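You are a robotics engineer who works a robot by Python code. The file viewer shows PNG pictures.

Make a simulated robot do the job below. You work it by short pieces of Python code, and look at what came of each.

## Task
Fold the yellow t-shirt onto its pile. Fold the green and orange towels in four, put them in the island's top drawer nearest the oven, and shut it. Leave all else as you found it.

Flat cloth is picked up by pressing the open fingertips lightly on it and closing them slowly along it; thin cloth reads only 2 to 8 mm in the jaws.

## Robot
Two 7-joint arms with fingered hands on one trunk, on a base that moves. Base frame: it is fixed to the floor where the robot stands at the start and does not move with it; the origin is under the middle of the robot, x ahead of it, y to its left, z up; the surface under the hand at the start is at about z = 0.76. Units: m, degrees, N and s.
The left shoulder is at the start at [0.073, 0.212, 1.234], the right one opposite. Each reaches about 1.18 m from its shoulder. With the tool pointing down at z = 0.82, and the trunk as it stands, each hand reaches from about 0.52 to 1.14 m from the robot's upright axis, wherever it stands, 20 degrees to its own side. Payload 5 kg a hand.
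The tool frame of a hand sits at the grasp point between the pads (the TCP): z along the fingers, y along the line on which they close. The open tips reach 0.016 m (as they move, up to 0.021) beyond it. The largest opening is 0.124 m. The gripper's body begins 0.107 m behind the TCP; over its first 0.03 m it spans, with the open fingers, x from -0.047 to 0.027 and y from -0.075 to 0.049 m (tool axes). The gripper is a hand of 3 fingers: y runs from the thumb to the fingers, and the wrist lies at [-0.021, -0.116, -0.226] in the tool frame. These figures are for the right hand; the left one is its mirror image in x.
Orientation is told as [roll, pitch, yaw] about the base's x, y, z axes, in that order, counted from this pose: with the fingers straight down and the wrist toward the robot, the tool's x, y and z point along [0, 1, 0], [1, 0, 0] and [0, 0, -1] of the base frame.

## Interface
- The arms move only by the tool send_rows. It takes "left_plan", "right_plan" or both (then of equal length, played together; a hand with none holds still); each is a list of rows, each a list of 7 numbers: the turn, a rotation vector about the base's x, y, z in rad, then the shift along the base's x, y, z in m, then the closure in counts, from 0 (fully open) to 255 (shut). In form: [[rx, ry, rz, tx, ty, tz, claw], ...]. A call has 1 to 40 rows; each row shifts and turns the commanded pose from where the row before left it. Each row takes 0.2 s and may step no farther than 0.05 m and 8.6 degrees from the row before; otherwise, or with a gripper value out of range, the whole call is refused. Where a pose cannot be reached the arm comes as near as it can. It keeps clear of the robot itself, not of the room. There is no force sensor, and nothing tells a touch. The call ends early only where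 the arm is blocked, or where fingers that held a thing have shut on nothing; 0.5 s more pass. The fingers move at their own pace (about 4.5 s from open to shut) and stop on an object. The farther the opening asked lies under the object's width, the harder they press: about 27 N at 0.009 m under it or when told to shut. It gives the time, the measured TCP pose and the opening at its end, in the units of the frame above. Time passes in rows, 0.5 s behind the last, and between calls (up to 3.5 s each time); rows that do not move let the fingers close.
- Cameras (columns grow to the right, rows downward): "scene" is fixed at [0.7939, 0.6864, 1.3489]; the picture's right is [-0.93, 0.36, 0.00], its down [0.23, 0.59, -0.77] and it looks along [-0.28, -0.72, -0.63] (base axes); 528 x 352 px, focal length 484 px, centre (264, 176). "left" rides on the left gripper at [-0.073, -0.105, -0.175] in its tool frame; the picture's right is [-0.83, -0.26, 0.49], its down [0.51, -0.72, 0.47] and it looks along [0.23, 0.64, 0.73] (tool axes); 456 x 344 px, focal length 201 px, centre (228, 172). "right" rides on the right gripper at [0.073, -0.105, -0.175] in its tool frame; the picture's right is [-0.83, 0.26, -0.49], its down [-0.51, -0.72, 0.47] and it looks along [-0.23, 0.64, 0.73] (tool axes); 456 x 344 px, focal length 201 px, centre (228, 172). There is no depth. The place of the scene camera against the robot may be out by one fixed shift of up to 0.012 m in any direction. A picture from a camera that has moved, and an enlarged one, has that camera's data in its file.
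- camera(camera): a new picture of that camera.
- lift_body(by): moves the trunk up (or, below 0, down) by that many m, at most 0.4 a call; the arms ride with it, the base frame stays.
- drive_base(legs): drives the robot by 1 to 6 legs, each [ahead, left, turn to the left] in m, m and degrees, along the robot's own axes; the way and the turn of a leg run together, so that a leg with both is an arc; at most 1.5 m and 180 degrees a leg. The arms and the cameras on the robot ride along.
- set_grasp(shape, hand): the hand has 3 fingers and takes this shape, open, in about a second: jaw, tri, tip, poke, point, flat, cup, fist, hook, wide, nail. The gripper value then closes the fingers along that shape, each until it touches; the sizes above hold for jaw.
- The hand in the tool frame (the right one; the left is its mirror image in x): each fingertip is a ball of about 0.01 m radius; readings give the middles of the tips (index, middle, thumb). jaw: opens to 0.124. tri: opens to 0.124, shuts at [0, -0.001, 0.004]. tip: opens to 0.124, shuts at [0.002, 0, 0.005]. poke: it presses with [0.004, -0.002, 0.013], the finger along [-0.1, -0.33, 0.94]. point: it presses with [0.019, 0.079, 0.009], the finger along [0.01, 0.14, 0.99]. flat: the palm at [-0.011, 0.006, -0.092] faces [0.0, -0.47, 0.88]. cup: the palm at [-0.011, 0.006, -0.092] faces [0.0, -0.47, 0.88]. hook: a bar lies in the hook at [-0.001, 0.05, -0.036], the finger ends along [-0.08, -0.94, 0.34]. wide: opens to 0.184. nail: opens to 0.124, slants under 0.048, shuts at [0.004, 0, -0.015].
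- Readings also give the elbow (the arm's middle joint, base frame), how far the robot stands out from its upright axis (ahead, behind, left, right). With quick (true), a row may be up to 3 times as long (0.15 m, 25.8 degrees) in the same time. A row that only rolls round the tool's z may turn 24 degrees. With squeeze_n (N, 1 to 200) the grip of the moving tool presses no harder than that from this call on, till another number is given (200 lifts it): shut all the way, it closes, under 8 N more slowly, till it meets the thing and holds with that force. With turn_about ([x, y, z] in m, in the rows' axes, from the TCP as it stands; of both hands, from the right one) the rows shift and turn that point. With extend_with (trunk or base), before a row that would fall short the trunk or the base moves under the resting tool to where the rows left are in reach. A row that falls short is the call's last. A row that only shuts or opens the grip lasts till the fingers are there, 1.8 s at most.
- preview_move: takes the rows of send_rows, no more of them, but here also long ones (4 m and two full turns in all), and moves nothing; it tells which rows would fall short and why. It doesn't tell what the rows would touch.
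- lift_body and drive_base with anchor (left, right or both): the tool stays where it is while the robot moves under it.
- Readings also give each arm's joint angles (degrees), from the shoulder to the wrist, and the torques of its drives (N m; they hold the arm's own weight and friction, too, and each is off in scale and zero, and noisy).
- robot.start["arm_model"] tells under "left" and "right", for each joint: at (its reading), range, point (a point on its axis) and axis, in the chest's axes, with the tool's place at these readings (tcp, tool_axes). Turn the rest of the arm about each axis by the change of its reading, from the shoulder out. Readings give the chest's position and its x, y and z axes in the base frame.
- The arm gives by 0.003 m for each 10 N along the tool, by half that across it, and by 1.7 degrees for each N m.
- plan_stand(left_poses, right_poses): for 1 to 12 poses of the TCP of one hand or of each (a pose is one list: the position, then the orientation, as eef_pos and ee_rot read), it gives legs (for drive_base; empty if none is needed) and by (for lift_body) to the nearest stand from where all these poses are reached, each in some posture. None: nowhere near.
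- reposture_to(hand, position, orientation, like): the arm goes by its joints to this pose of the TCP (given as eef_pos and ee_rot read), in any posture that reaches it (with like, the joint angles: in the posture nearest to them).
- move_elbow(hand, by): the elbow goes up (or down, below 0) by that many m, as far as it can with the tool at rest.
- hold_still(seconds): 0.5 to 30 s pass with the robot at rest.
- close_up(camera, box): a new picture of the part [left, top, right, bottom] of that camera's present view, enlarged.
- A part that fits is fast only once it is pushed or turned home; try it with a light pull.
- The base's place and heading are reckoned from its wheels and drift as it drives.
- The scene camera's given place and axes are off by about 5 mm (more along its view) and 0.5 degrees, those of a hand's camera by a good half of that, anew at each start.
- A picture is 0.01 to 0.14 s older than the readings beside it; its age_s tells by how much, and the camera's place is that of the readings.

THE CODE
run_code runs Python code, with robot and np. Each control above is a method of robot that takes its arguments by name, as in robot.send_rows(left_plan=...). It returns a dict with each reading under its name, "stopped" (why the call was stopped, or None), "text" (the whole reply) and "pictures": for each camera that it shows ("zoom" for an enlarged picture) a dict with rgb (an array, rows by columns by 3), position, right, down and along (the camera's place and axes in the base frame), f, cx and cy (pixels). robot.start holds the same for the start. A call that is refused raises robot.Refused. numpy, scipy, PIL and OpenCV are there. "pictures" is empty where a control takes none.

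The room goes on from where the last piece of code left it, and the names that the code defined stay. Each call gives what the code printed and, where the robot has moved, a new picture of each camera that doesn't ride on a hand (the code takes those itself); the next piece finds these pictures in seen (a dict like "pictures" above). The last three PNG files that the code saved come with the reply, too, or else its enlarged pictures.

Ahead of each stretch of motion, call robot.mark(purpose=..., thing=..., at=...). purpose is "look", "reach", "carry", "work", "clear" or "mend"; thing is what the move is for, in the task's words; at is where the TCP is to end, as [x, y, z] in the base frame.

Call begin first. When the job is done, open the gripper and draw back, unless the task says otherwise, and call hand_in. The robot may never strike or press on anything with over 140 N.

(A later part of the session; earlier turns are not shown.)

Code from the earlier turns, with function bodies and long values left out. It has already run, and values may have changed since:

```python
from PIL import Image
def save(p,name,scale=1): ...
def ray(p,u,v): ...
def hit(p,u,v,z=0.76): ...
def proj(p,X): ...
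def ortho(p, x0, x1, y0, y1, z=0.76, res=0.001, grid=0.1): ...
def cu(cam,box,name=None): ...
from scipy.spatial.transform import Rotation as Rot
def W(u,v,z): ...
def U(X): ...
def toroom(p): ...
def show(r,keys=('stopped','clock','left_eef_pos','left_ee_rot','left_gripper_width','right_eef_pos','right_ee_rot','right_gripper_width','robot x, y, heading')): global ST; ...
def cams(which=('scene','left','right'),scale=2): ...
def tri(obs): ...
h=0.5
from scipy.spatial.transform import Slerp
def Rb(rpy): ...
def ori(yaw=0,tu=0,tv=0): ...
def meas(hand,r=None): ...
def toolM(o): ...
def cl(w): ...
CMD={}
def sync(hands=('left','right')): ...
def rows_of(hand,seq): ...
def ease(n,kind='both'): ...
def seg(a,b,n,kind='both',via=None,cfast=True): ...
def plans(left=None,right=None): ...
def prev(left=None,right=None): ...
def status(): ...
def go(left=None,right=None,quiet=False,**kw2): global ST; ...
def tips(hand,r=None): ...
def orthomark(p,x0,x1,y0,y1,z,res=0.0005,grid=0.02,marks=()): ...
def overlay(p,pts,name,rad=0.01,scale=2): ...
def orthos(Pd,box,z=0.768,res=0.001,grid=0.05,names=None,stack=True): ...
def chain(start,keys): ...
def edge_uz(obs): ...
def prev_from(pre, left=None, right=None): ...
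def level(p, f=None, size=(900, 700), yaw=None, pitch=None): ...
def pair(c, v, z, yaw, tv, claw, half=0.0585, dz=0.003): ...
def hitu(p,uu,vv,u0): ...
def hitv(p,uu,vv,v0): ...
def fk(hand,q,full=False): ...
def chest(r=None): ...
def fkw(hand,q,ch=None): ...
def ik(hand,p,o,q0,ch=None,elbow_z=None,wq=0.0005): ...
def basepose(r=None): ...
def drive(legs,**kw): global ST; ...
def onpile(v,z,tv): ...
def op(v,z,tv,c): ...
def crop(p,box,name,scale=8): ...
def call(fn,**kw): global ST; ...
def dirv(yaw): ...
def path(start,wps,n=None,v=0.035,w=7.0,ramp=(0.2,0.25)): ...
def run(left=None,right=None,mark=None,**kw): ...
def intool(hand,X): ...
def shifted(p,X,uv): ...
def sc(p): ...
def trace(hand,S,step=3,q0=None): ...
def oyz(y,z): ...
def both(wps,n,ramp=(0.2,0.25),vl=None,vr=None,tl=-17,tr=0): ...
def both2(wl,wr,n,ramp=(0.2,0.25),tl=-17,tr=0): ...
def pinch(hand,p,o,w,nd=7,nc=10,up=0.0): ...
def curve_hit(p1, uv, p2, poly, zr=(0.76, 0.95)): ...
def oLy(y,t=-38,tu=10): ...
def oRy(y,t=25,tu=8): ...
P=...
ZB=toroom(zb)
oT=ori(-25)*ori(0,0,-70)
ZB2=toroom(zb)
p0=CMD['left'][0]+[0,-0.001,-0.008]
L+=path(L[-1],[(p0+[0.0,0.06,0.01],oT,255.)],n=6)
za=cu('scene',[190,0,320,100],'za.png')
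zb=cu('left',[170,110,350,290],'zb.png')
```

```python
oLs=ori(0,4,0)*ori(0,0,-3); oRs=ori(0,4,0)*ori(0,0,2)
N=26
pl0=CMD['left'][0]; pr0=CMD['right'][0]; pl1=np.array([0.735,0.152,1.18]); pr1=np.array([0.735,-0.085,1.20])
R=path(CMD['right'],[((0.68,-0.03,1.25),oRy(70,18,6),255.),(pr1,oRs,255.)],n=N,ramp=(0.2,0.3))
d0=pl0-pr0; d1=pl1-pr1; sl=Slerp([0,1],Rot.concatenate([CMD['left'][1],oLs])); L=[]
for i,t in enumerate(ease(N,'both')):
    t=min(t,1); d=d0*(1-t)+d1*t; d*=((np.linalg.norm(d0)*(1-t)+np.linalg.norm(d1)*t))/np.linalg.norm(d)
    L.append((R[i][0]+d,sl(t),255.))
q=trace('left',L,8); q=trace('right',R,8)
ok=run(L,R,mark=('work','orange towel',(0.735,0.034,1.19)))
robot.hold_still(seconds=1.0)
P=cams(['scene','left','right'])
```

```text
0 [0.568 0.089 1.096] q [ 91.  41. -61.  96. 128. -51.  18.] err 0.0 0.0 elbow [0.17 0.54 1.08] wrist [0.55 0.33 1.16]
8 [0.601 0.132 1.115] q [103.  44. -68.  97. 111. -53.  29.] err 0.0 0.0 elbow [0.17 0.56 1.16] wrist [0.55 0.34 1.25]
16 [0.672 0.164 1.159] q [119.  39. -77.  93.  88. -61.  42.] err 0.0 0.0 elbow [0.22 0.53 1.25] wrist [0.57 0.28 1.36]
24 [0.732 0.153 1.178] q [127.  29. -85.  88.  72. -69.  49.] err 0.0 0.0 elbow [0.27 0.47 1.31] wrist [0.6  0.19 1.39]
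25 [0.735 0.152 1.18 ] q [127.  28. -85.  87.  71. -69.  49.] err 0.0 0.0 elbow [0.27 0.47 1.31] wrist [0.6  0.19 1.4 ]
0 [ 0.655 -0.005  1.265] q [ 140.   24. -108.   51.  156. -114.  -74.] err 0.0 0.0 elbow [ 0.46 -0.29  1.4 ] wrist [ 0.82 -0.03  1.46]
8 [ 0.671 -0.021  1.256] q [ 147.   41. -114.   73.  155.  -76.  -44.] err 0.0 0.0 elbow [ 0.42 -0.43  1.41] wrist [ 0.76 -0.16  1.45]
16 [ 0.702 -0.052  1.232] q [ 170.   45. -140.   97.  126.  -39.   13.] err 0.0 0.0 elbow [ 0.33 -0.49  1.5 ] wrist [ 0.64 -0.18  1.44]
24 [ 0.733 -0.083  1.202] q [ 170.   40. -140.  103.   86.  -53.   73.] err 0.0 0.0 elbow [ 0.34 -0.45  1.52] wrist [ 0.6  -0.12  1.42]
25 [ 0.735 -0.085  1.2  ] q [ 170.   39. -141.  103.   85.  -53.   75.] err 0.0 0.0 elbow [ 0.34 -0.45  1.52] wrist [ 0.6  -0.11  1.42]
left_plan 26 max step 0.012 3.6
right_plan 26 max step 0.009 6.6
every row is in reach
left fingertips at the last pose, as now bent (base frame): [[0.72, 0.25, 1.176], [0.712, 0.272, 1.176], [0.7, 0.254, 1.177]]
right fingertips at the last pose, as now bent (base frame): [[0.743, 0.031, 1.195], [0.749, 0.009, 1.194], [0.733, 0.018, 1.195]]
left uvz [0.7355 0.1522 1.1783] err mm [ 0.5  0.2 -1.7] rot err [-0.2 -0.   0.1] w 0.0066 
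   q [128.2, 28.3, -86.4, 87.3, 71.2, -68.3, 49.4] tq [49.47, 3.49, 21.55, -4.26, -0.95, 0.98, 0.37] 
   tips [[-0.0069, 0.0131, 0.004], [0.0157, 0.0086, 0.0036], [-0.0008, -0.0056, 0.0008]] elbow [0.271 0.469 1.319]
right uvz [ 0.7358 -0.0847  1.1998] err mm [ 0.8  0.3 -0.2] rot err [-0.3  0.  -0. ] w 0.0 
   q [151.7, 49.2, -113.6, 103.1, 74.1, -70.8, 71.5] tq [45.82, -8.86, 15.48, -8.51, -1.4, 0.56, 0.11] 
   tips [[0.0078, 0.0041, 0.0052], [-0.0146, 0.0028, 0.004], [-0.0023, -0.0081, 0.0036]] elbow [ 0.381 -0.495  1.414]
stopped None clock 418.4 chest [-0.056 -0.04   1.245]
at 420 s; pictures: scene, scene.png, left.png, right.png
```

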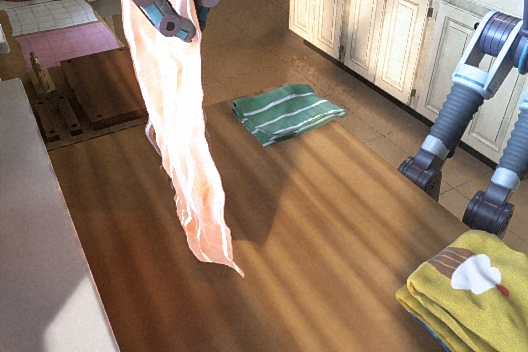

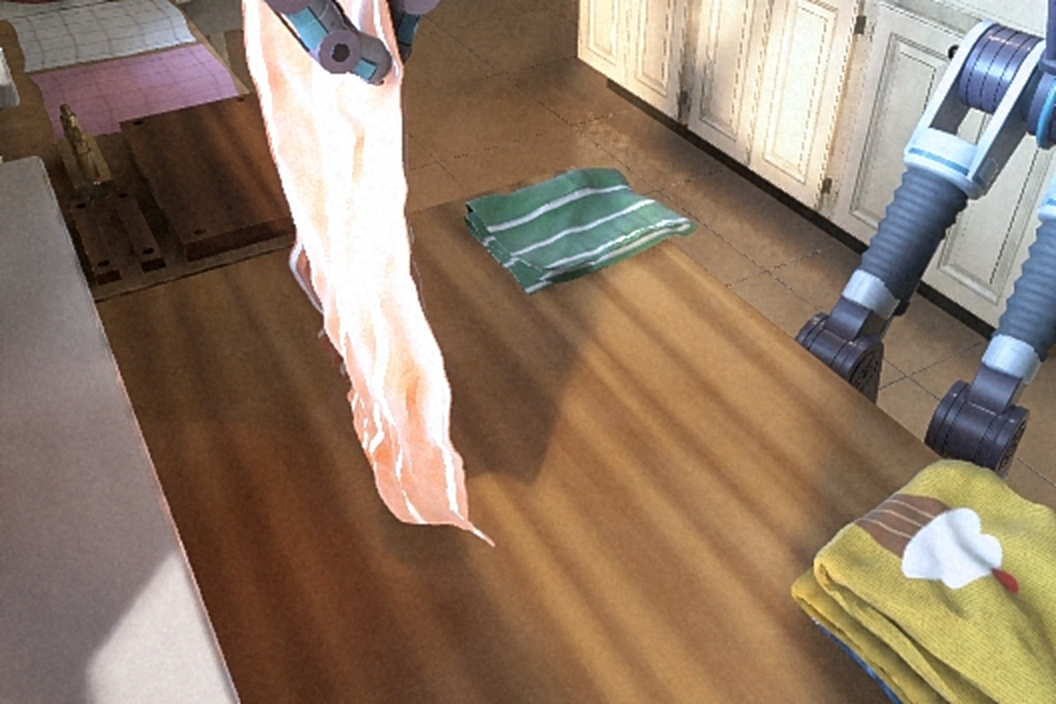

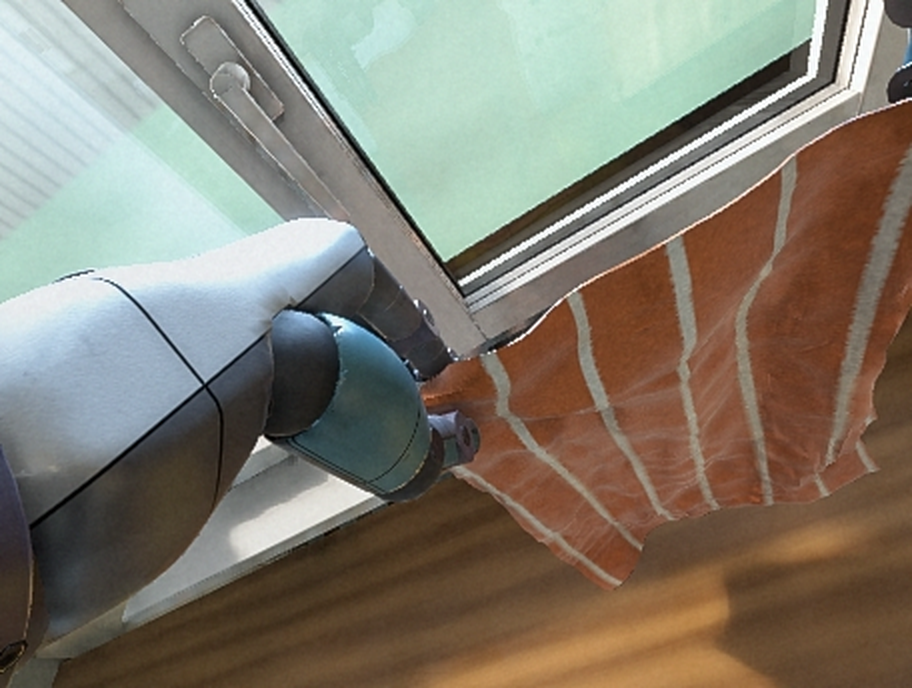

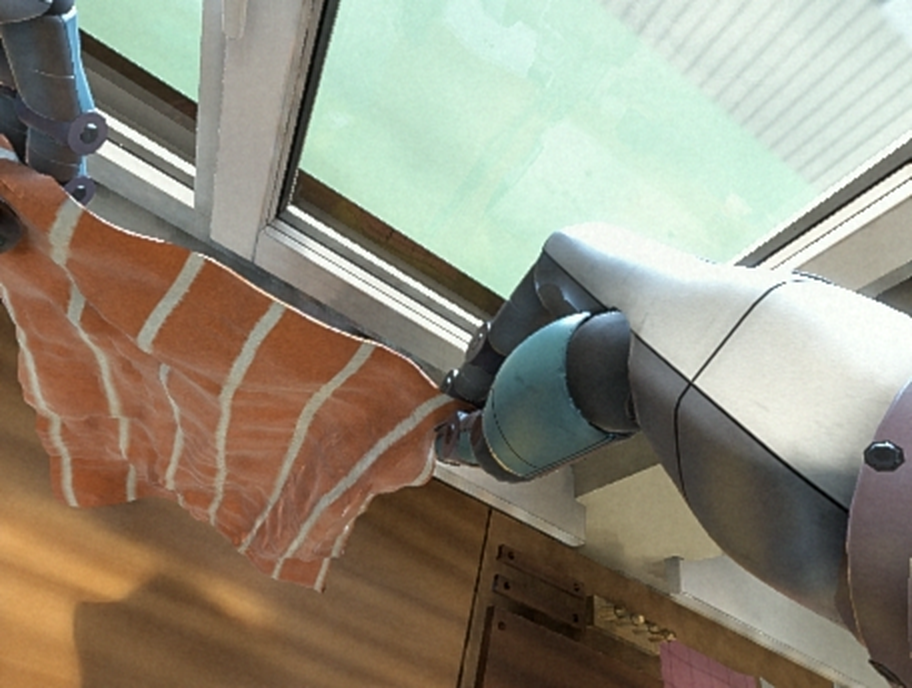

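```python
S=sc(toroom(P['scene'])); Lc=toroom(P['left']); Rc=toroom(P['right'])
for a,b in [((488,355),(75,203)),((573,293),(198,255)),((673,238),(278,303)),((792,158),(368,345))]:
    print('top',tri([(Lc,a[0]*h,a[1]*h),(Rc,b[0]*h,b[1]*h)]))
print('B',tri([(Lc,613*h,590*h),(Rc,60*h,505*h),(S,494*h,546*h)]))
print('D',tri([(Lc,879*h,470*h),(Rc,325*h,592*h)]))
print('mid',tri([(Lc,714*h,508*h),(Rc,213*h,524*h)]))
print('s2',tri([(Lc,640*h,550*h),(Rc,132*h,500*h)]))
print('s6',tri([(Lc,825*h,496*h),(Rc,275*h,577*h)]))
zb=cu('left',[190,150,280,260],'zb.png'); save(zb,'zb.png',2)
zr=cu('right',[0,50,80,170],'zr.png'); save(zr,'zr.png',2)
```

```text
top (array([0.74323882, 0.11504413, 1.20528993]), [[0.9, 1.2], [0.6, -1.6]])
top (array([0.75093177, 0.06649442, 1.20565613]), [[1.3, 1.6], [0.7, -1.9]])
top (array([0.74097919, 0.02300541, 1.21599479]), [[1.6, 1.9], [0.8, -2.1]])
top (array([ 0.73656566, -0.02069565,  1.22692692]), [[2.3, 2.3], [0.9, -2.4]])
B (array([0.6985631 , 0.15969558, 0.79628908]), [[-0.0, 2.1], [-0.1, 0.0], [-3.0, -0.1]])
D (array([ 0.70849371, -0.12563289,  0.82981372]), [[0.3, 0.3], [0.1, -0.3]])
mid (array([0.73029219, 0.01916141, 0.82768304]), [[0.7, 1.0], [0.5, -1.0]])
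s2 (array([0.72959311, 0.11039306, 0.78487257]), [[0.3, 0.5], [0.3, -0.5]])
s6 (array([ 0.70064897, -0.06503754,  0.85468781]), [[0.4, 0.5], [0.2, -0.5]])
at 420 s; pictures: zb.png, zr.png
```

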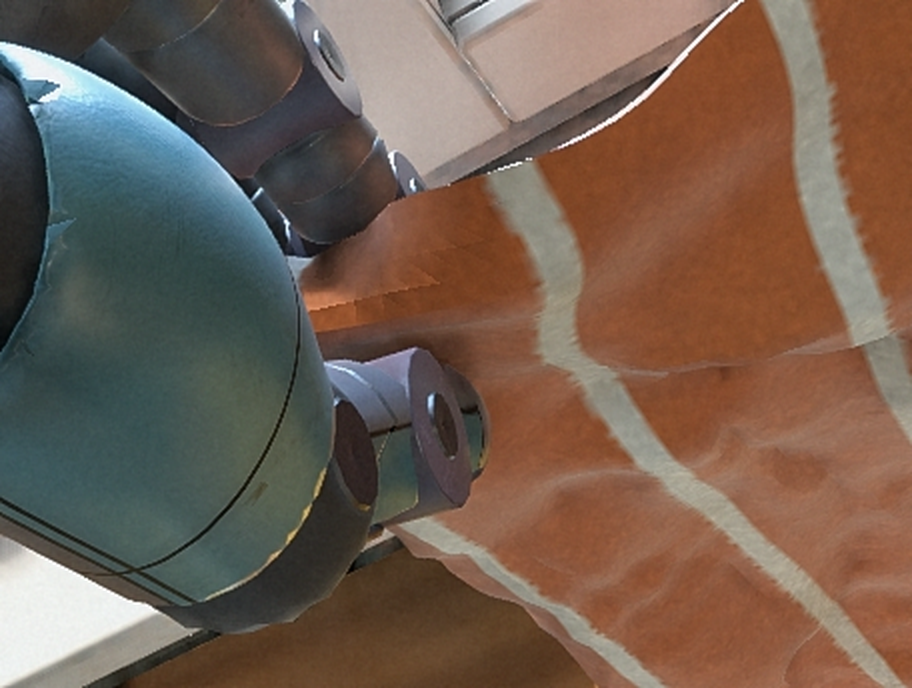

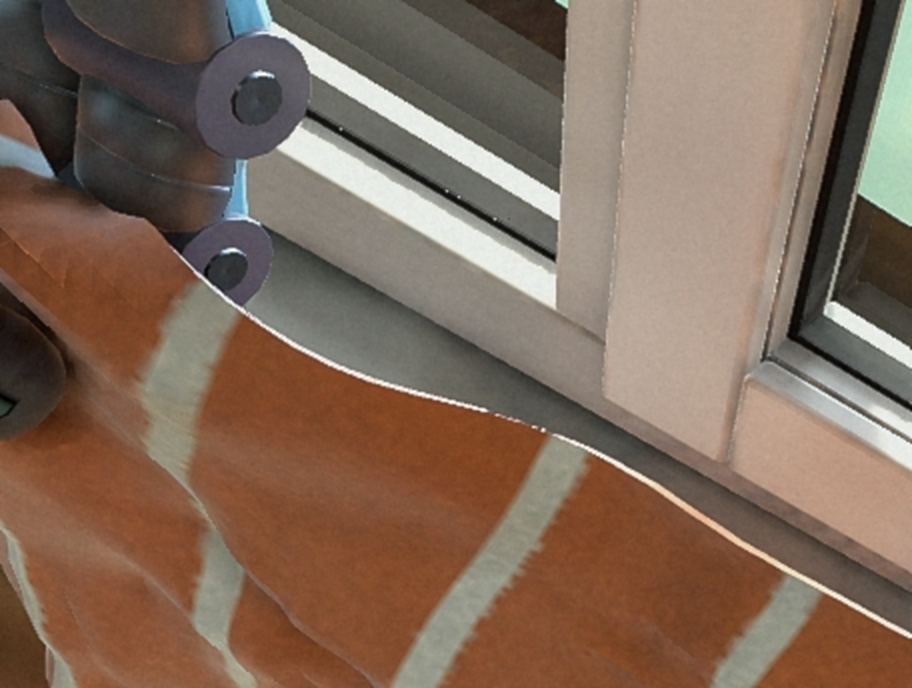

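```python
VL,VR=0.150,-0.092
W_=[(0.735,1.168,4),(0.68,1.148,2),(0.62,1.118,-4),(0.52,1.045,-16),(0.415,0.985,-29)]
L,R=both2([(u,VL,z,t) for u,z,t in W_],[(u,VR,z-0.002,t) for u,z,t in W_],28,ramp=(0.2,0.2),tl=-3,tr=2)
print(np.round([np.linalg.norm(a[0]-b[0]) for a,b in zip(L,R)],3))
q=trace('left',L,14); q=trace('right',R,14)
ok=run(L,R,mark=('work','orange towel',(0.415,0.03,0.985)))
if ok:
    P=cams(['left','right'])
    zs=cu('scene',[110,90,380,310],'zs.png'); ZS=sc(toroom(zs)); save(zs,'zs.png',2)
    Image.fromarray(ortho(ZS,0.40,0.78,-0.18,0.24,z=0.763,res=0.0006,grid=0.05)).save('o.png')
```

```text
[0.238 0.239 0.241 0.243 0.243 0.243 0.243 0.243 0.242 0.242 0.242 0.242
 0.242 0.242 0.242 0.242 0.242 0.242 0.242 0.242 0.242 0.242 0.242 0.242
 0.242 0.242 0.242 0.242]
0 [0.735 0.151 1.175] q [128.  28. -87.  87.  71. -68.  50.] err 0.0 0.0 elbow [0.27 0.47 1.32] wrist [0.6  0.18 1.39]
14 [0.563 0.15  1.077] q [125.  38. -89. 109.  77. -77.  59.] err 0.0 0.0 elbow [0.22 0.53 1.29] wrist [0.49 0.18 1.32]
27 [0.415 0.15  0.985] q [121.  43. -93. 121.  85. -82.  65.] err 0.0 0.0 elbow [0.19 0.56 1.25] wrist [0.42 0.18 1.24]
0 [ 0.735 -0.086  1.195] q [ 151.   50. -114.  104.   74.  -70.   72.] err 0.0 0.0 elbow [ 0.38 -0.5   1.41] wrist [ 0.6  -0.12  1.41]
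14 [ 0.571 -0.092  1.081] q [ 149.   56. -116.  123.   78.  -75.   83.] err 0.0 0.0 elbow [ 0.36 -0.54  1.38] wrist [ 0.5  -0.12  1.32]
27 [ 0.415 -0.092  0.983] q [ 143.   58. -119.  134.   87.  -74.   91.] err 0.0 0.0 elbow [ 0.37 -0.55  1.34] wrist [ 0.42 -0.12  1.24]
left_plan 28 max step 0.016 1.8
right_plan 28 max step 0.017 1.9
every row is in reach
left fingertips at the last pose, as now bent (base frame): [[0.4, 0.202, 0.974], [0.393, 0.223, 0.976], [0.384, 0.206, 0.986]]
right fingertips at the last pose, as now bent (base frame): [[0.425, -0.022, 0.977], [0.427, -0.045, 0.977], [0.416, -0.034, 0.983]]
left uvz [0.4153 0.1498 0.9837] err mm [ 0.3 -0.2 -1.3] rot err [-0.2 -0.   0.3] w 0.0066 
   q [119.8, 43.6, -92.7, 121.1, 84.9, -82.3, 64.9] tq [38.59, 3.08, 19.76, -2.99, -0.39, 0.29, 0.3] 
   tips [[-0.0069, 0.0131, 0.004], [0.0157, 0.0086, 0.0036], [-0.0008, -0.0056, 0.0008]] elbow [0.187 0.559 1.249]
right uvz [ 0.4165 -0.0907  0.9828] err mm [ 1.5  1.3 -0.2] rot err [ 0.  -0.1  0. ] w 0.0 
   q [139.7, 58.5, -115.3, 134.2, 85.8, -76.0, 90.5] tq [35.61, -6.65, 12.49, -2.78, -0.41, 0.24, -0.1] 
   tips [[0.0091, 0.0049, 0.0045], [-0.0146, 0.0028, 0.004], [-0.0025, -0.0067, 0.0035]] elbow [ 0.37  -0.55   1.326]
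stopped None clock 425.7 chest [-0.056 -0.04   1.245]
at 426 s; pictures: scene, right.png, zs.png, o.png
```

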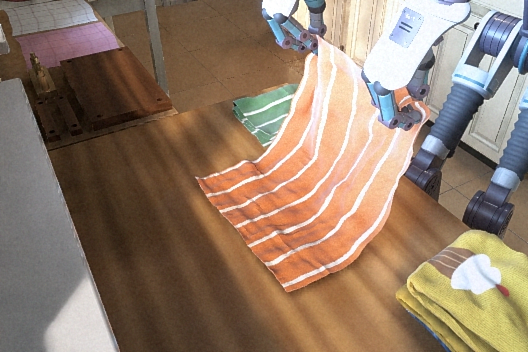

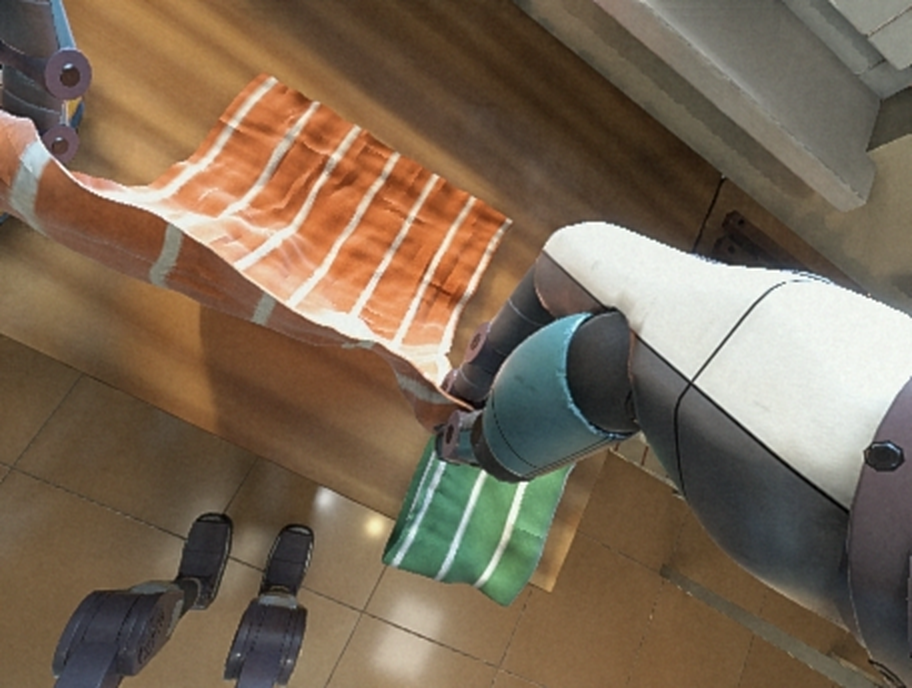

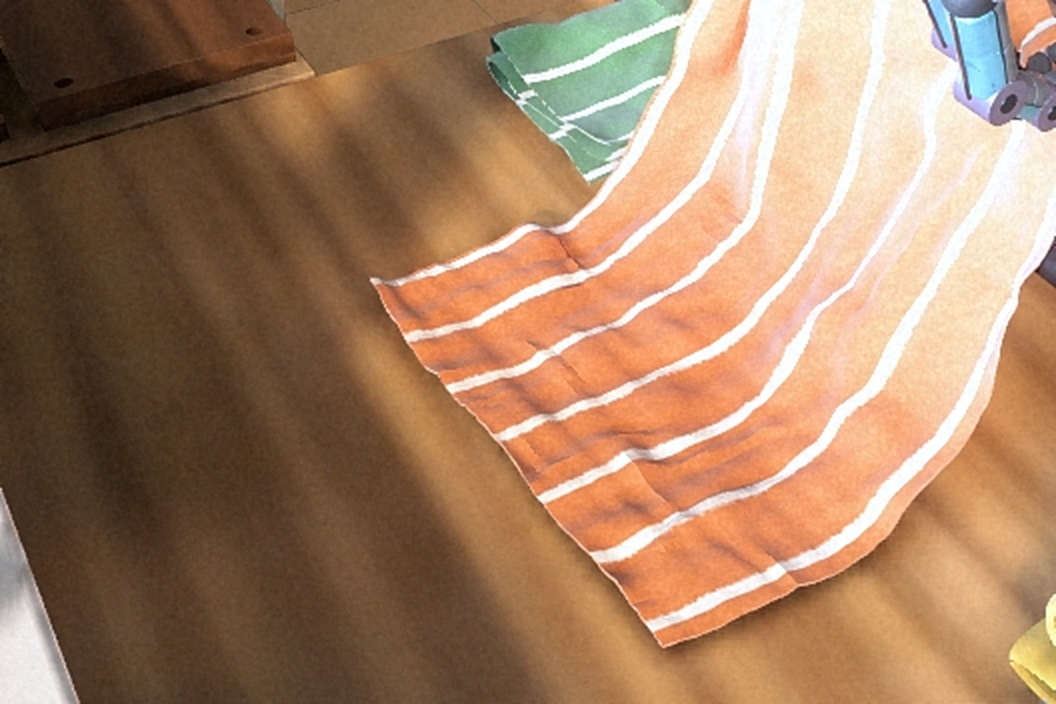

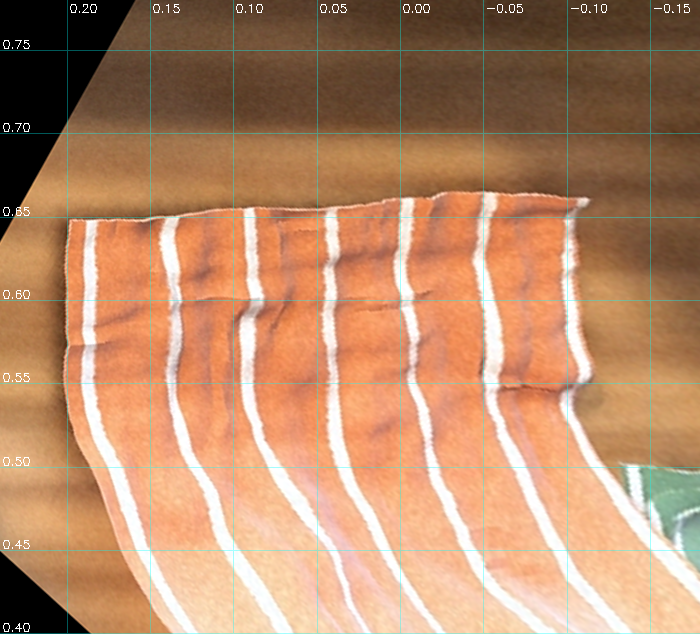

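```python
L,R=both2([(0.438,0.160,0.955,-26),(0.515,0.170,0.888,-24),(0.582,0.175,0.830,-28),(0.612,0.175,0.804,-32)],
          [(0.442,-0.082,0.952,-26),(0.524,-0.072,0.885,-24),(0.595,-0.068,0.827,-28),(0.627,-0.068,0.800,-32)],19,ramp=(0.25,0.3),tl=-3,tr=2)
ok=run(L,R,mark=('work','orange towel',(0.62,0.053,0.80)))
if ok:
    P=cams(['left','right'])
    zs=cu('scene',[130,100,400,320],'zs.png'); ZS=sc(toroom(zs)); save(zs,'zs.png',2)
    save(P['left'],'left.png',2); save(P['right'],'right.png',2); Lc=toroom(P['left']); Rc=toroom(P['right'])
```

```text
left_plan 19 max step 0.018 1.3
right_plan 19 max step 0.019 1.2
every row is in reach
left fingertips at the last pose, as now bent (base frame): [[0.591, 0.255, 0.793], [0.584, 0.276, 0.795], [0.575, 0.259, 0.805]]
right fingertips at the last pose, as now bent (base frame): [[0.632, 0.033, 0.793], [0.633, 0.009, 0.794], [0.623, 0.021, 0.8]]
left uvz [0.6126 0.1746 0.8025] err mm [ 0.6 -0.4 -1.5] rot err [-0.   0.1  0.1] w 0.0066 
   q [107.4, 26.5, -96.9, 80.1, 81.5, -72.0, 42.2] tq [50.58, 4.62, 19.99, -0.73, -0.16, 0.28, 0.32] 
   tips [[-0.0069, 0.0131, 0.004], [0.0157, 0.0086, 0.0036], [-0.0008, -0.0056, 0.0008]] elbow [0.282 0.457 1.155]
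right uvz [ 0.6282 -0.0677  0.8   ] err mm [1.2 0.3 0. ] rot err [-0.3 -0.3  0.1] w 0.0 
   q [121.1, 43.8, -118.1, 95.1, 85.7, -61.0, 68.7] tq [49.97, -1.44, 13.88, -0.13, -0.27, 0.51, -0.01] 
   tips [[0.0091, 0.0049, 0.0045], [-0.0146, 0.0028, 0.004], [-0.0025, -0.0067, 0.0035]] elbow [ 0.45  -0.444  1.243]
stopped None clock 430.4 chest [-0.056 -0.04   1.245]
at 430 s; pictures: scene, zs.png, left.png, right.png
```

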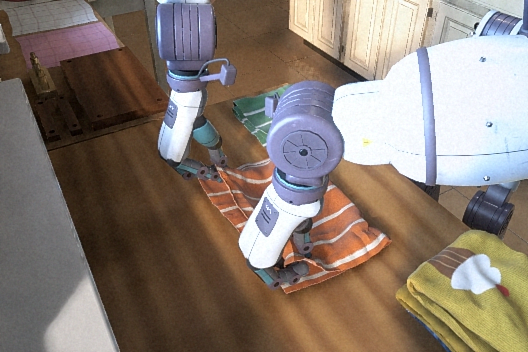

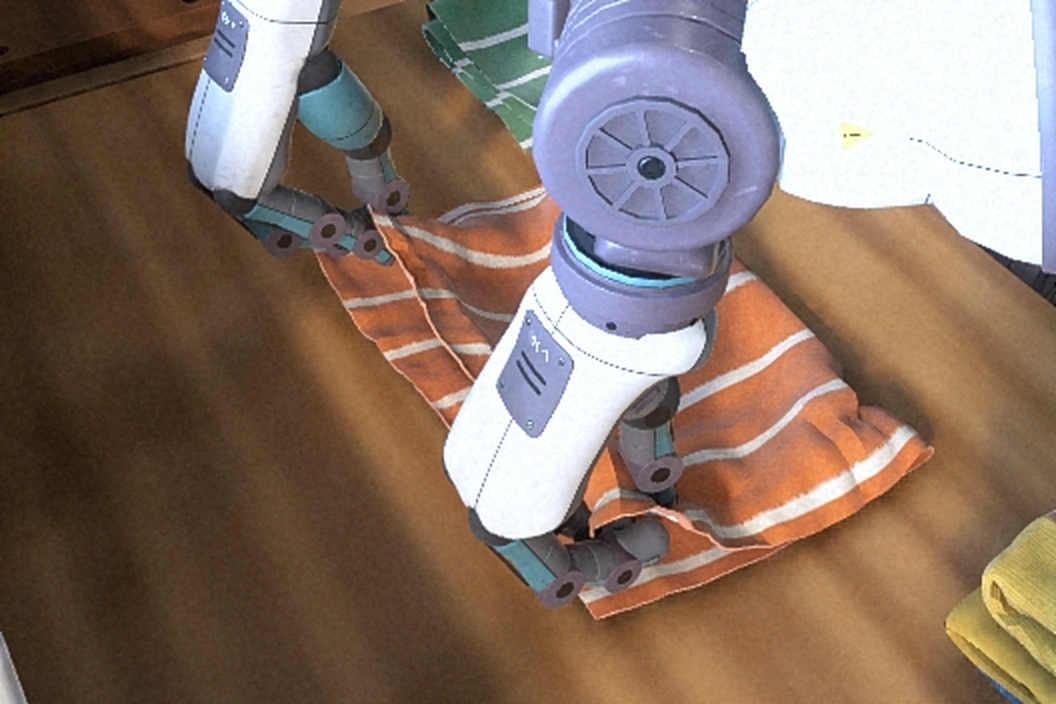

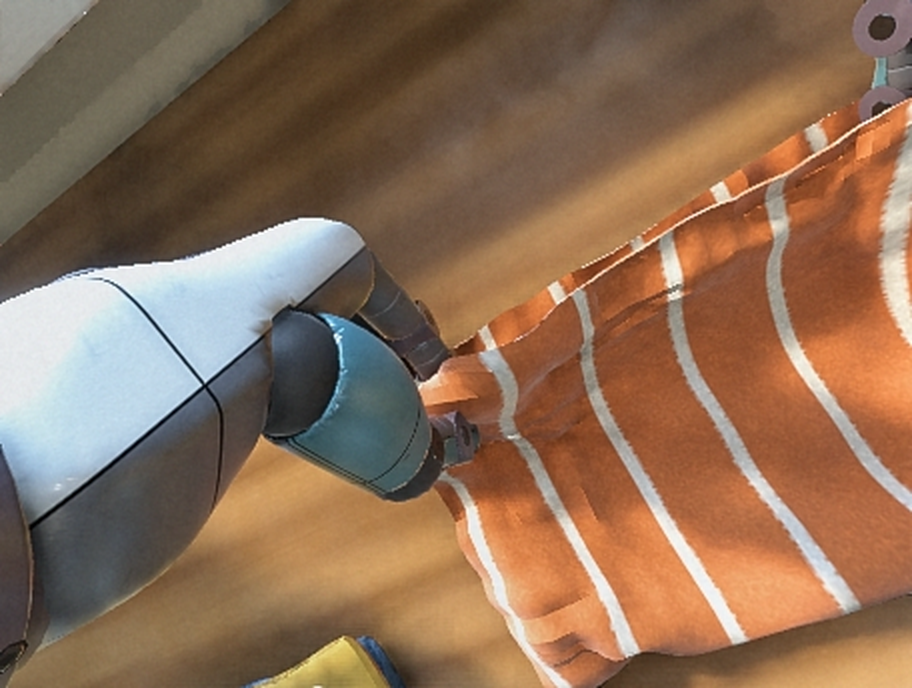

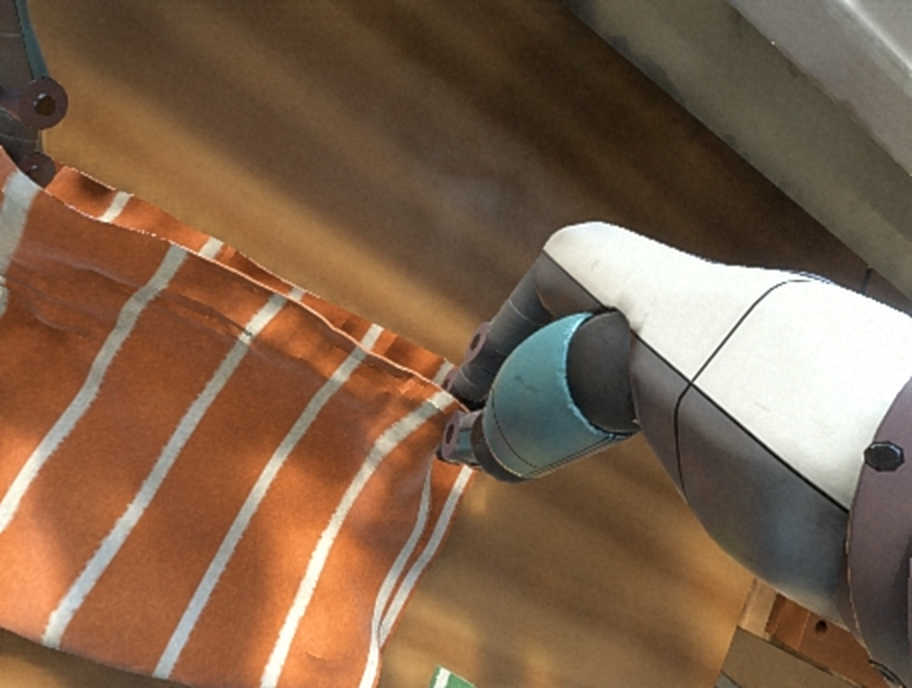

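```python
for a,b in [((488,352),(25,178)),((578,291),(180,247)),((667,234),(278,295)),((776,181),(366,352))]:
    print('top',tri([(Lc,a[0]*h,a[1]*h),(Rc,b[0]*h,b[1]*h)]))
for a,b in [((484,327),(124,193)),((554,283),(216,238)),((636,237),(298,290)),((716,183),(377,326)),((812,125),(447,362))]:
    print('low',tri([(Lc,a[0]*h,a[1]*h),(Rc,b[0]*h,b[1]*h)]))
for a in [(630,655),(738,642),(850,610)]: print('fold',hit(Lc,a[0]*h,a[1]*h,0.772))
for a in [(50,647),(163,678)]: print('fold',hit(Rc,a[0]*h,a[1]*h,0.772))
```

```text
top (array([0.63620774, 0.13683749, 0.8206174 ]), [[0.6, 0.9], [0.5, -1.2]])
top (array([0.64209908, 0.08591093, 0.8090173 ]), [[0.8, 1.0], [0.5, -1.3]])
top (array([0.64434294, 0.04100181, 0.81378724]), [[1.0, 1.2], [0.6, -1.5]])
top (array([ 0.64099692, -0.00485337,  0.81565369]), [[1.4, 1.4], [0.6, -1.7]])
low (array([0.65494894, 0.13876083, 0.76776436]), [[1.0, 1.3], [0.7, -1.8]])
low (array([0.65711711, 0.09046961, 0.77194051]), [[0.8, 1.1], [0.5, -1.3]])
low (array([0.65492908, 0.04164287, 0.77754216]), [[1.6, 1.9], [0.9, -2.3]])
low (array([ 0.65870865, -0.00390609,  0.77940002]), [[1.6, 1.9], [0.8, -2.1]])
low (array([ 0.65908724, -0.04708938,  0.78773557]), [[1.5, 1.6], [0.6, -1.7]])
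fold [0.46224842 0.15323378 0.772     ]
fold [0.45143739 0.10093114 0.772     ]
fold [0.44894198 0.04801557 0.772     ]
fold [0.45127148 0.05173694 0.772     ]
fold [4.53169785e-01 1.76352618e-04 7.72000000e-01]
at 430 s; pictures: none, as the robot has not moved
```

```python
pl,oL0,_=CMD['left']; pr,oR0,_=CMD['right']
oLm=ori(-90,10); oRm=ori(90,0)
L=chain(CMD['left'],[(pl+[0.004,0,0.003],oL0,cl(0.026),4,'lin')]); R=chain(CMD['right'],[(pr+[0.004,0,0.003],oR0,cl(0.022),4,'lin')])
L+=path(L[-1],[(pl+[0.05,0,0.015],oL0,cl(0.03)),((0.65,0.175,0.865),ori(-15,-15,0),cl(0.09)),((0.54,0.13,0.895),ori(-60,0),cl(0.098)),((0.497,0.048,0.875),oLm,cl(0.098))],n=22)
R+=path(R[-1],[(pr+[0.05,0,0.013],oR0,cl(0.03)),((0.685,-0.065,0.855),ori(15,-18),cl(0.056)),((0.66,-0.02,0.87),ori(60,-5),cl(0.056)),((0.622,0.04,0.84),oRm,cl(0.056))],n=22)
ok=run(L,R,mark=('reach','orange towel',(0.62,0.043,0.772)))
if ok:
    P=cams(['left','right'])
    zs=cu('scene',[150,110,420,330],'zs.png'); ZS=sc(toroom(zs)); save(zs,'zs.png',2)
    Lc=toroom(P['left']); Rc=toroom(P['right'])
    ims=[ortho(p,0.41,0.71,-0.15,0.23,z=0.769,res=0.0008,grid=0.05) for p in (ZS,Lc,Rc)]
    Image.fromarray(np.hstack(ims)).save('o.png')
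```

```text
left_plan 26 max step 0.021 6.2
right_plan 26 max step 0.02 5.9
every row is in reach
left fingertips at the last pose, as now bent (base frame): [[0.481, 0.105, 0.869], [0.502, 0.112, 0.873], [0.484, 0.124, 0.873]]
right fingertips at the last pose, as now bent (base frame): [[0.601, 0.133, 0.835], [0.625, 0.135, 0.836], [0.614, 0.123, 0.836]]
left uvz [0.497  0.0475 0.8731] err mm [-0.  -0.5 -1.9] rot err [0.1 0.2 0.2] w 0.0988 
   q [104.1, 36.8, -90.7, 109.7, 91.7, -49.8, -40.4] tq [41.57, 4.43, 20.99, 0.66, 0.61, 0.89, 0.43] 
   tips [[-0.0096, 0.0578, 0.0049], [0.0164, 0.0577, 0.0047], [-0.0001, -0.0598, 0.0038]] elbow [0.22  0.52  1.142]
right uvz [0.6228 0.0405 0.8398] err mm [ 0.8  0.5 -0.2] rot err [-0.2  0.1 -0. ] w 0.0542 
   q [113.0, 44.7, -104.5, 95.5, 106.5, -40.3, -35.6] tq [49.69, 0.9, 15.54, 2.58, 0.89, 0.99, 0.05] 
   tips [[0.0089, 0.0376, 0.0047], [-0.0159, 0.0378, 0.0043], [-0.0002, -0.0378, 0.003]] elbow [ 0.446 -0.448  1.199]
stopped None clock 436.2 chest [-0.057 -0.04   1.245]
at 436 s; pictures: scene, right.png, zs.png, o.png
```

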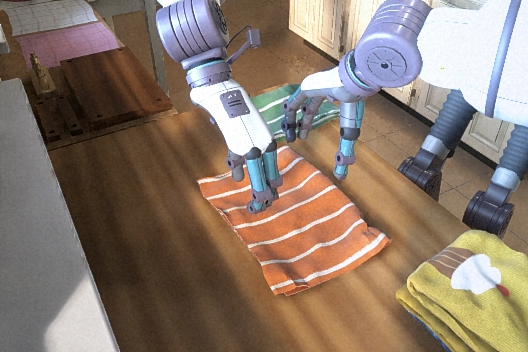

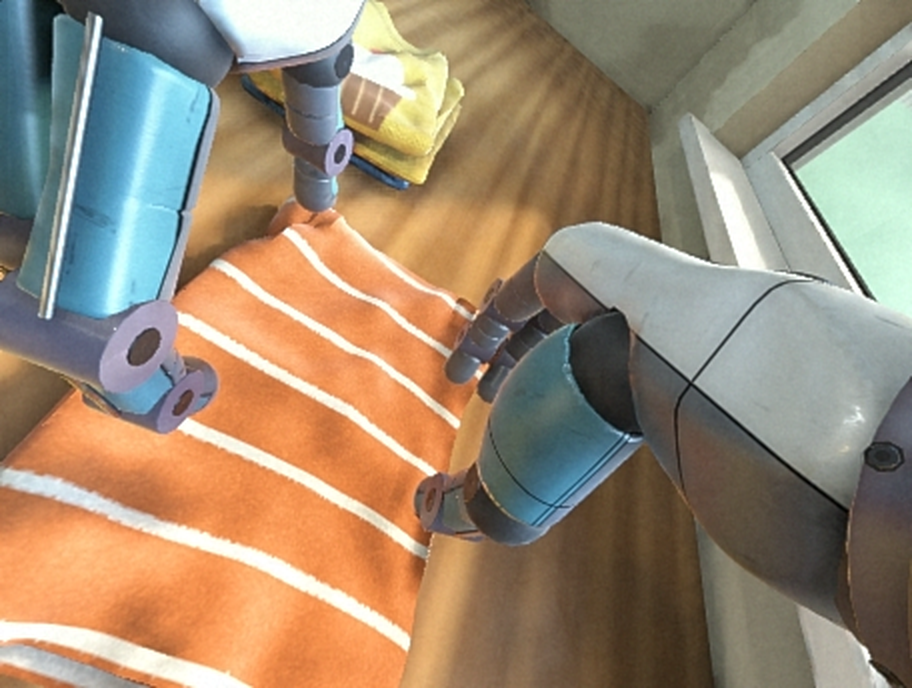

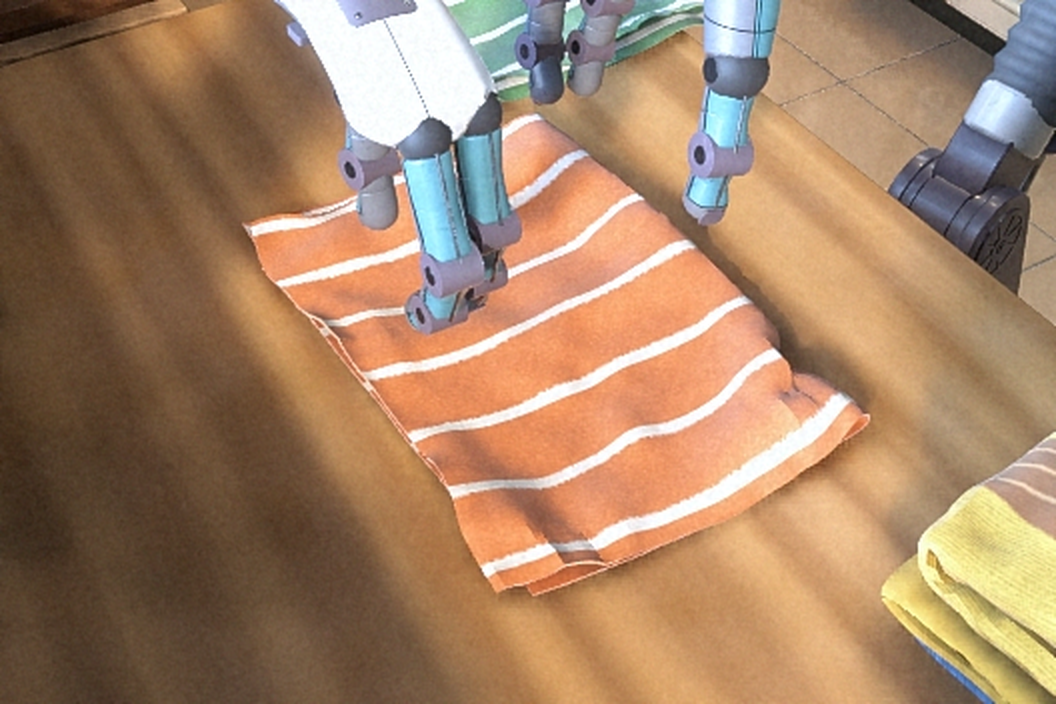

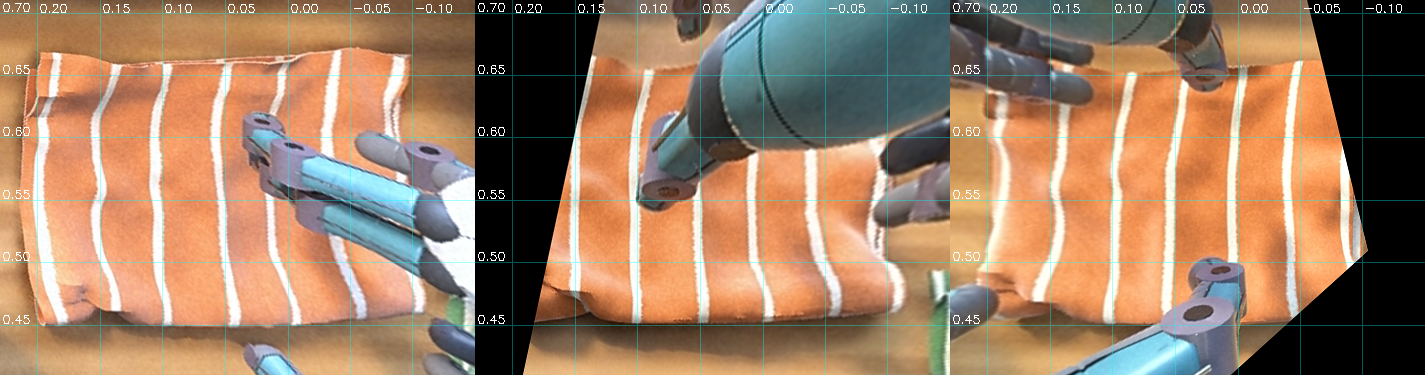

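```python
import inspect
status()
P=cams(['scene','left','right'])
save(P['scene'],'s.png',2); save(P['left'],'l.png',2); save(P['right'],'r.png',2)
```

```text
left uvz [0.497  0.0475 0.8731] err mm [-0.  -0.5 -1.9] rot err [0.1 0.2 0.2] w 0.0988 
   q [104.1, 36.8, -90.7, 109.7, 91.7, -49.8, -40.4] tq [41.57, 4.43, 20.99, 0.66, 0.61, 0.89, 0.43] 
   tips [[-0.0096, 0.0578, 0.0049], [0.0164, 0.0577, 0.0047], [-0.0001, -0.0598, 0.0038]] elbow [0.22  0.52  1.142]
right uvz [0.6228 0.0405 0.8398] err mm [ 0.8  0.5 -0.2] rot err [-0.2  0.1 -0. ] w 0.0542 
   q [113.0, 44.7, -104.5, 95.5, 106.5, -40.3, -35.6] tq [49.69, 0.9, 15.54, 2.58, 0.89, 0.99, 0.05] 
   tips [[0.0089, 0.0376, 0.0047], [-0.0159, 0.0378, 0.0043], [-0.0002, -0.0378, 0.003]] elbow [ 0.446 -0.448  1.199]
stopped None clock 436.2 chest [-0.057 -0.04   1.245]
at 436 s; pictures: s.png, l.png, r.png
```

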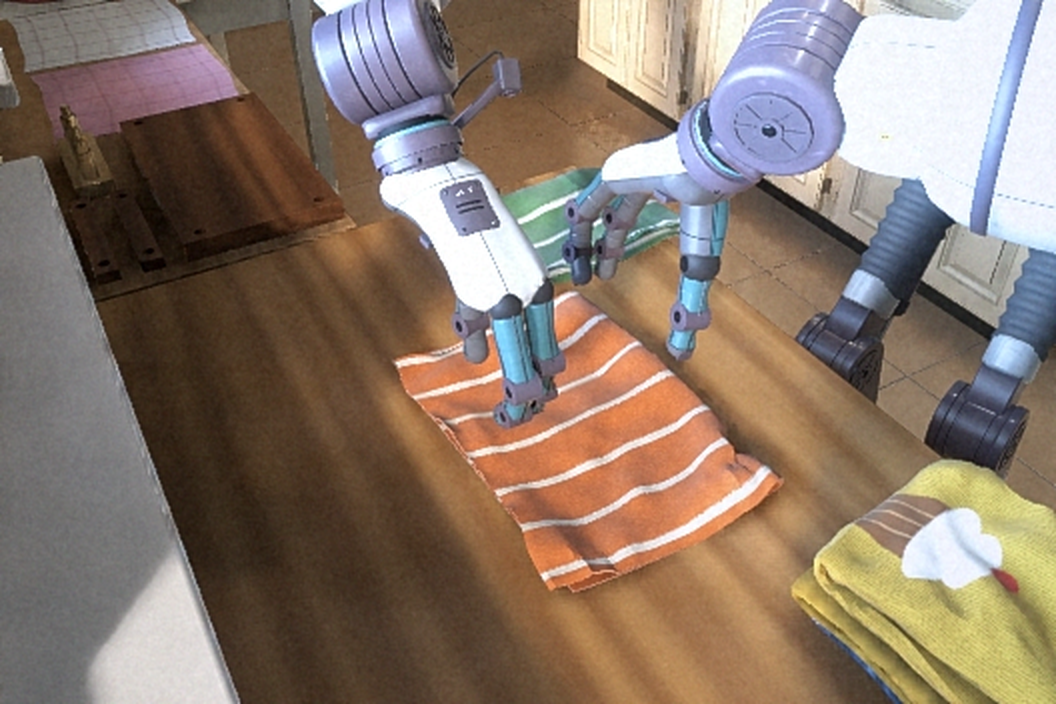

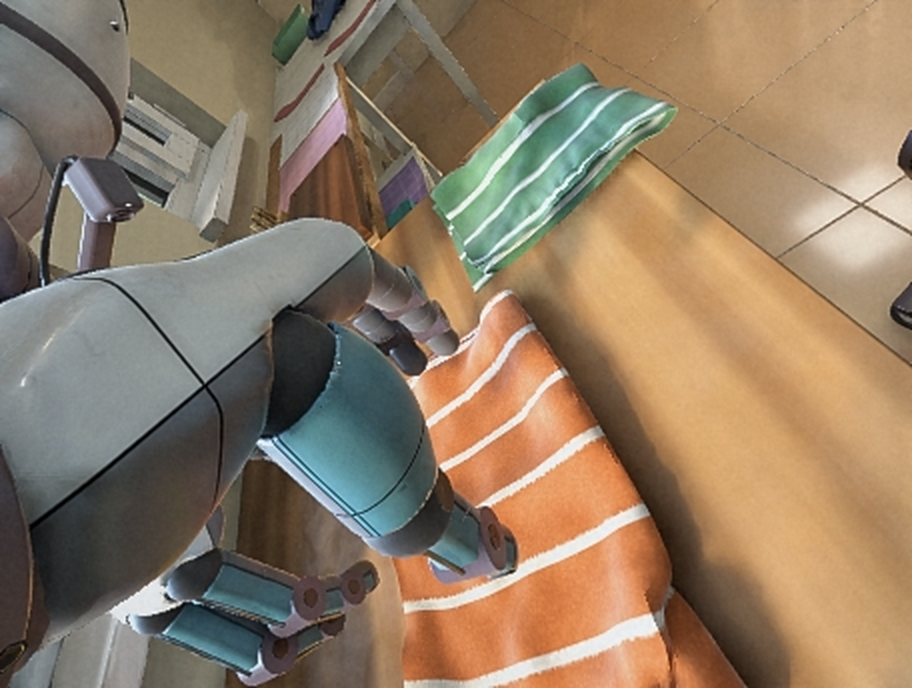

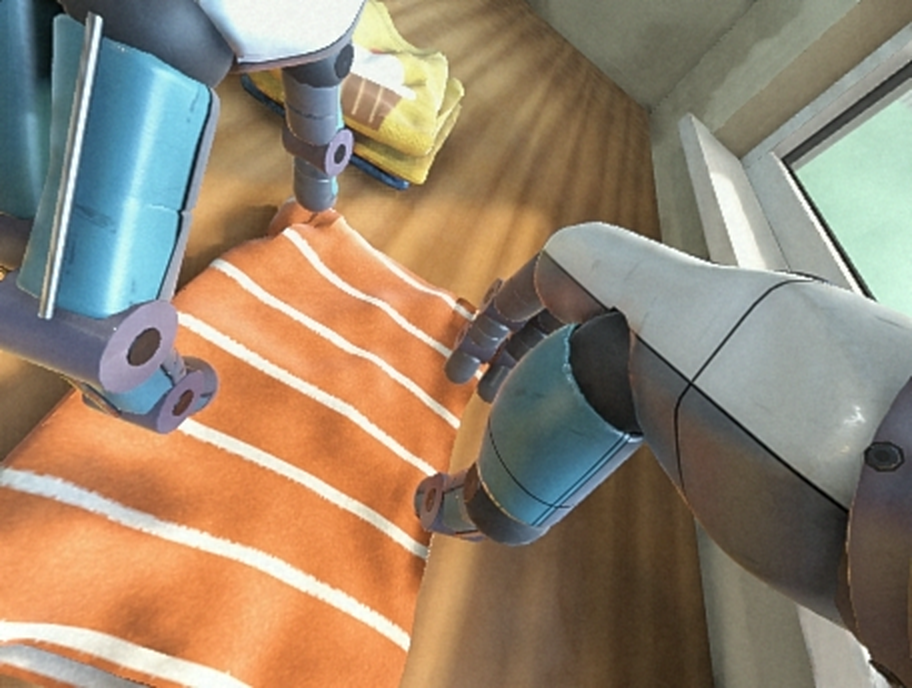

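```python
print(CMD['right'][1].as_rotvec(degrees=True), oRm.as_rotvec(degrees=True), CMD['left'][1].as_rotvec(degrees=True))
p=np.array([0.62,0.047,0.772])
S=pinch('right',p,oRm,0.054,up=0.03)
run(None,S,mark=('reach','orange towel',p))
P=cams(['scene','left','right'])
```

```text
[ 0.  0. 90.] [ 0.  0. 90.] [  7.85218299  -7.85218299 -89.75086223]
right_plan 25 max step 0.013 0.0
every row is in reach
right fingertips at the last pose, as now bent (base frame): [[0.593, 0.172, 0.797], [0.618, 0.176, 0.797], [0.613, 0.099, 0.799]]
left uvz [0.4971 0.0473 0.8735] err mm [ 0.1 -0.7 -1.5] rot err [-0.   0.2  0.3] w 0.0988 
   q [104.1, 36.8, -90.7, 109.7, 91.7, -49.8, -40.3] tq [41.7, 5.02, 20.67, 0.92, 0.47, 0.88, 0.42] 
   tips [[-0.0096, 0.0578, 0.0049], [0.0164, 0.0577, 0.0047], [-0.0001, -0.0598, 0.0038]] elbow [0.22  0.52  1.142]
right uvz [0.6212 0.0466 0.8014] err mm [ 1.2 -0.4 -0.6] rot err [-0.1  0.1 -0. ] w 0.0017 
   q [110.3, 43.1, -105.4, 93.4, 105.7, -37.7, -36.6] tq [50.35, -0.25, 15.15, 2.44, 0.82, 0.95, 0.18] 
   tips [[0.0092, 0.0083, 0.0041], [-0.0159, 0.0083, 0.0036], [0.0001, -0.0004, 0.0005]] elbow [ 0.45  -0.436  1.181]
stopped None clock 442.2 chest [-0.057 -0.04   1.245]
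at 442 s; pictures: scene, scene.png, left.png, right.png
```

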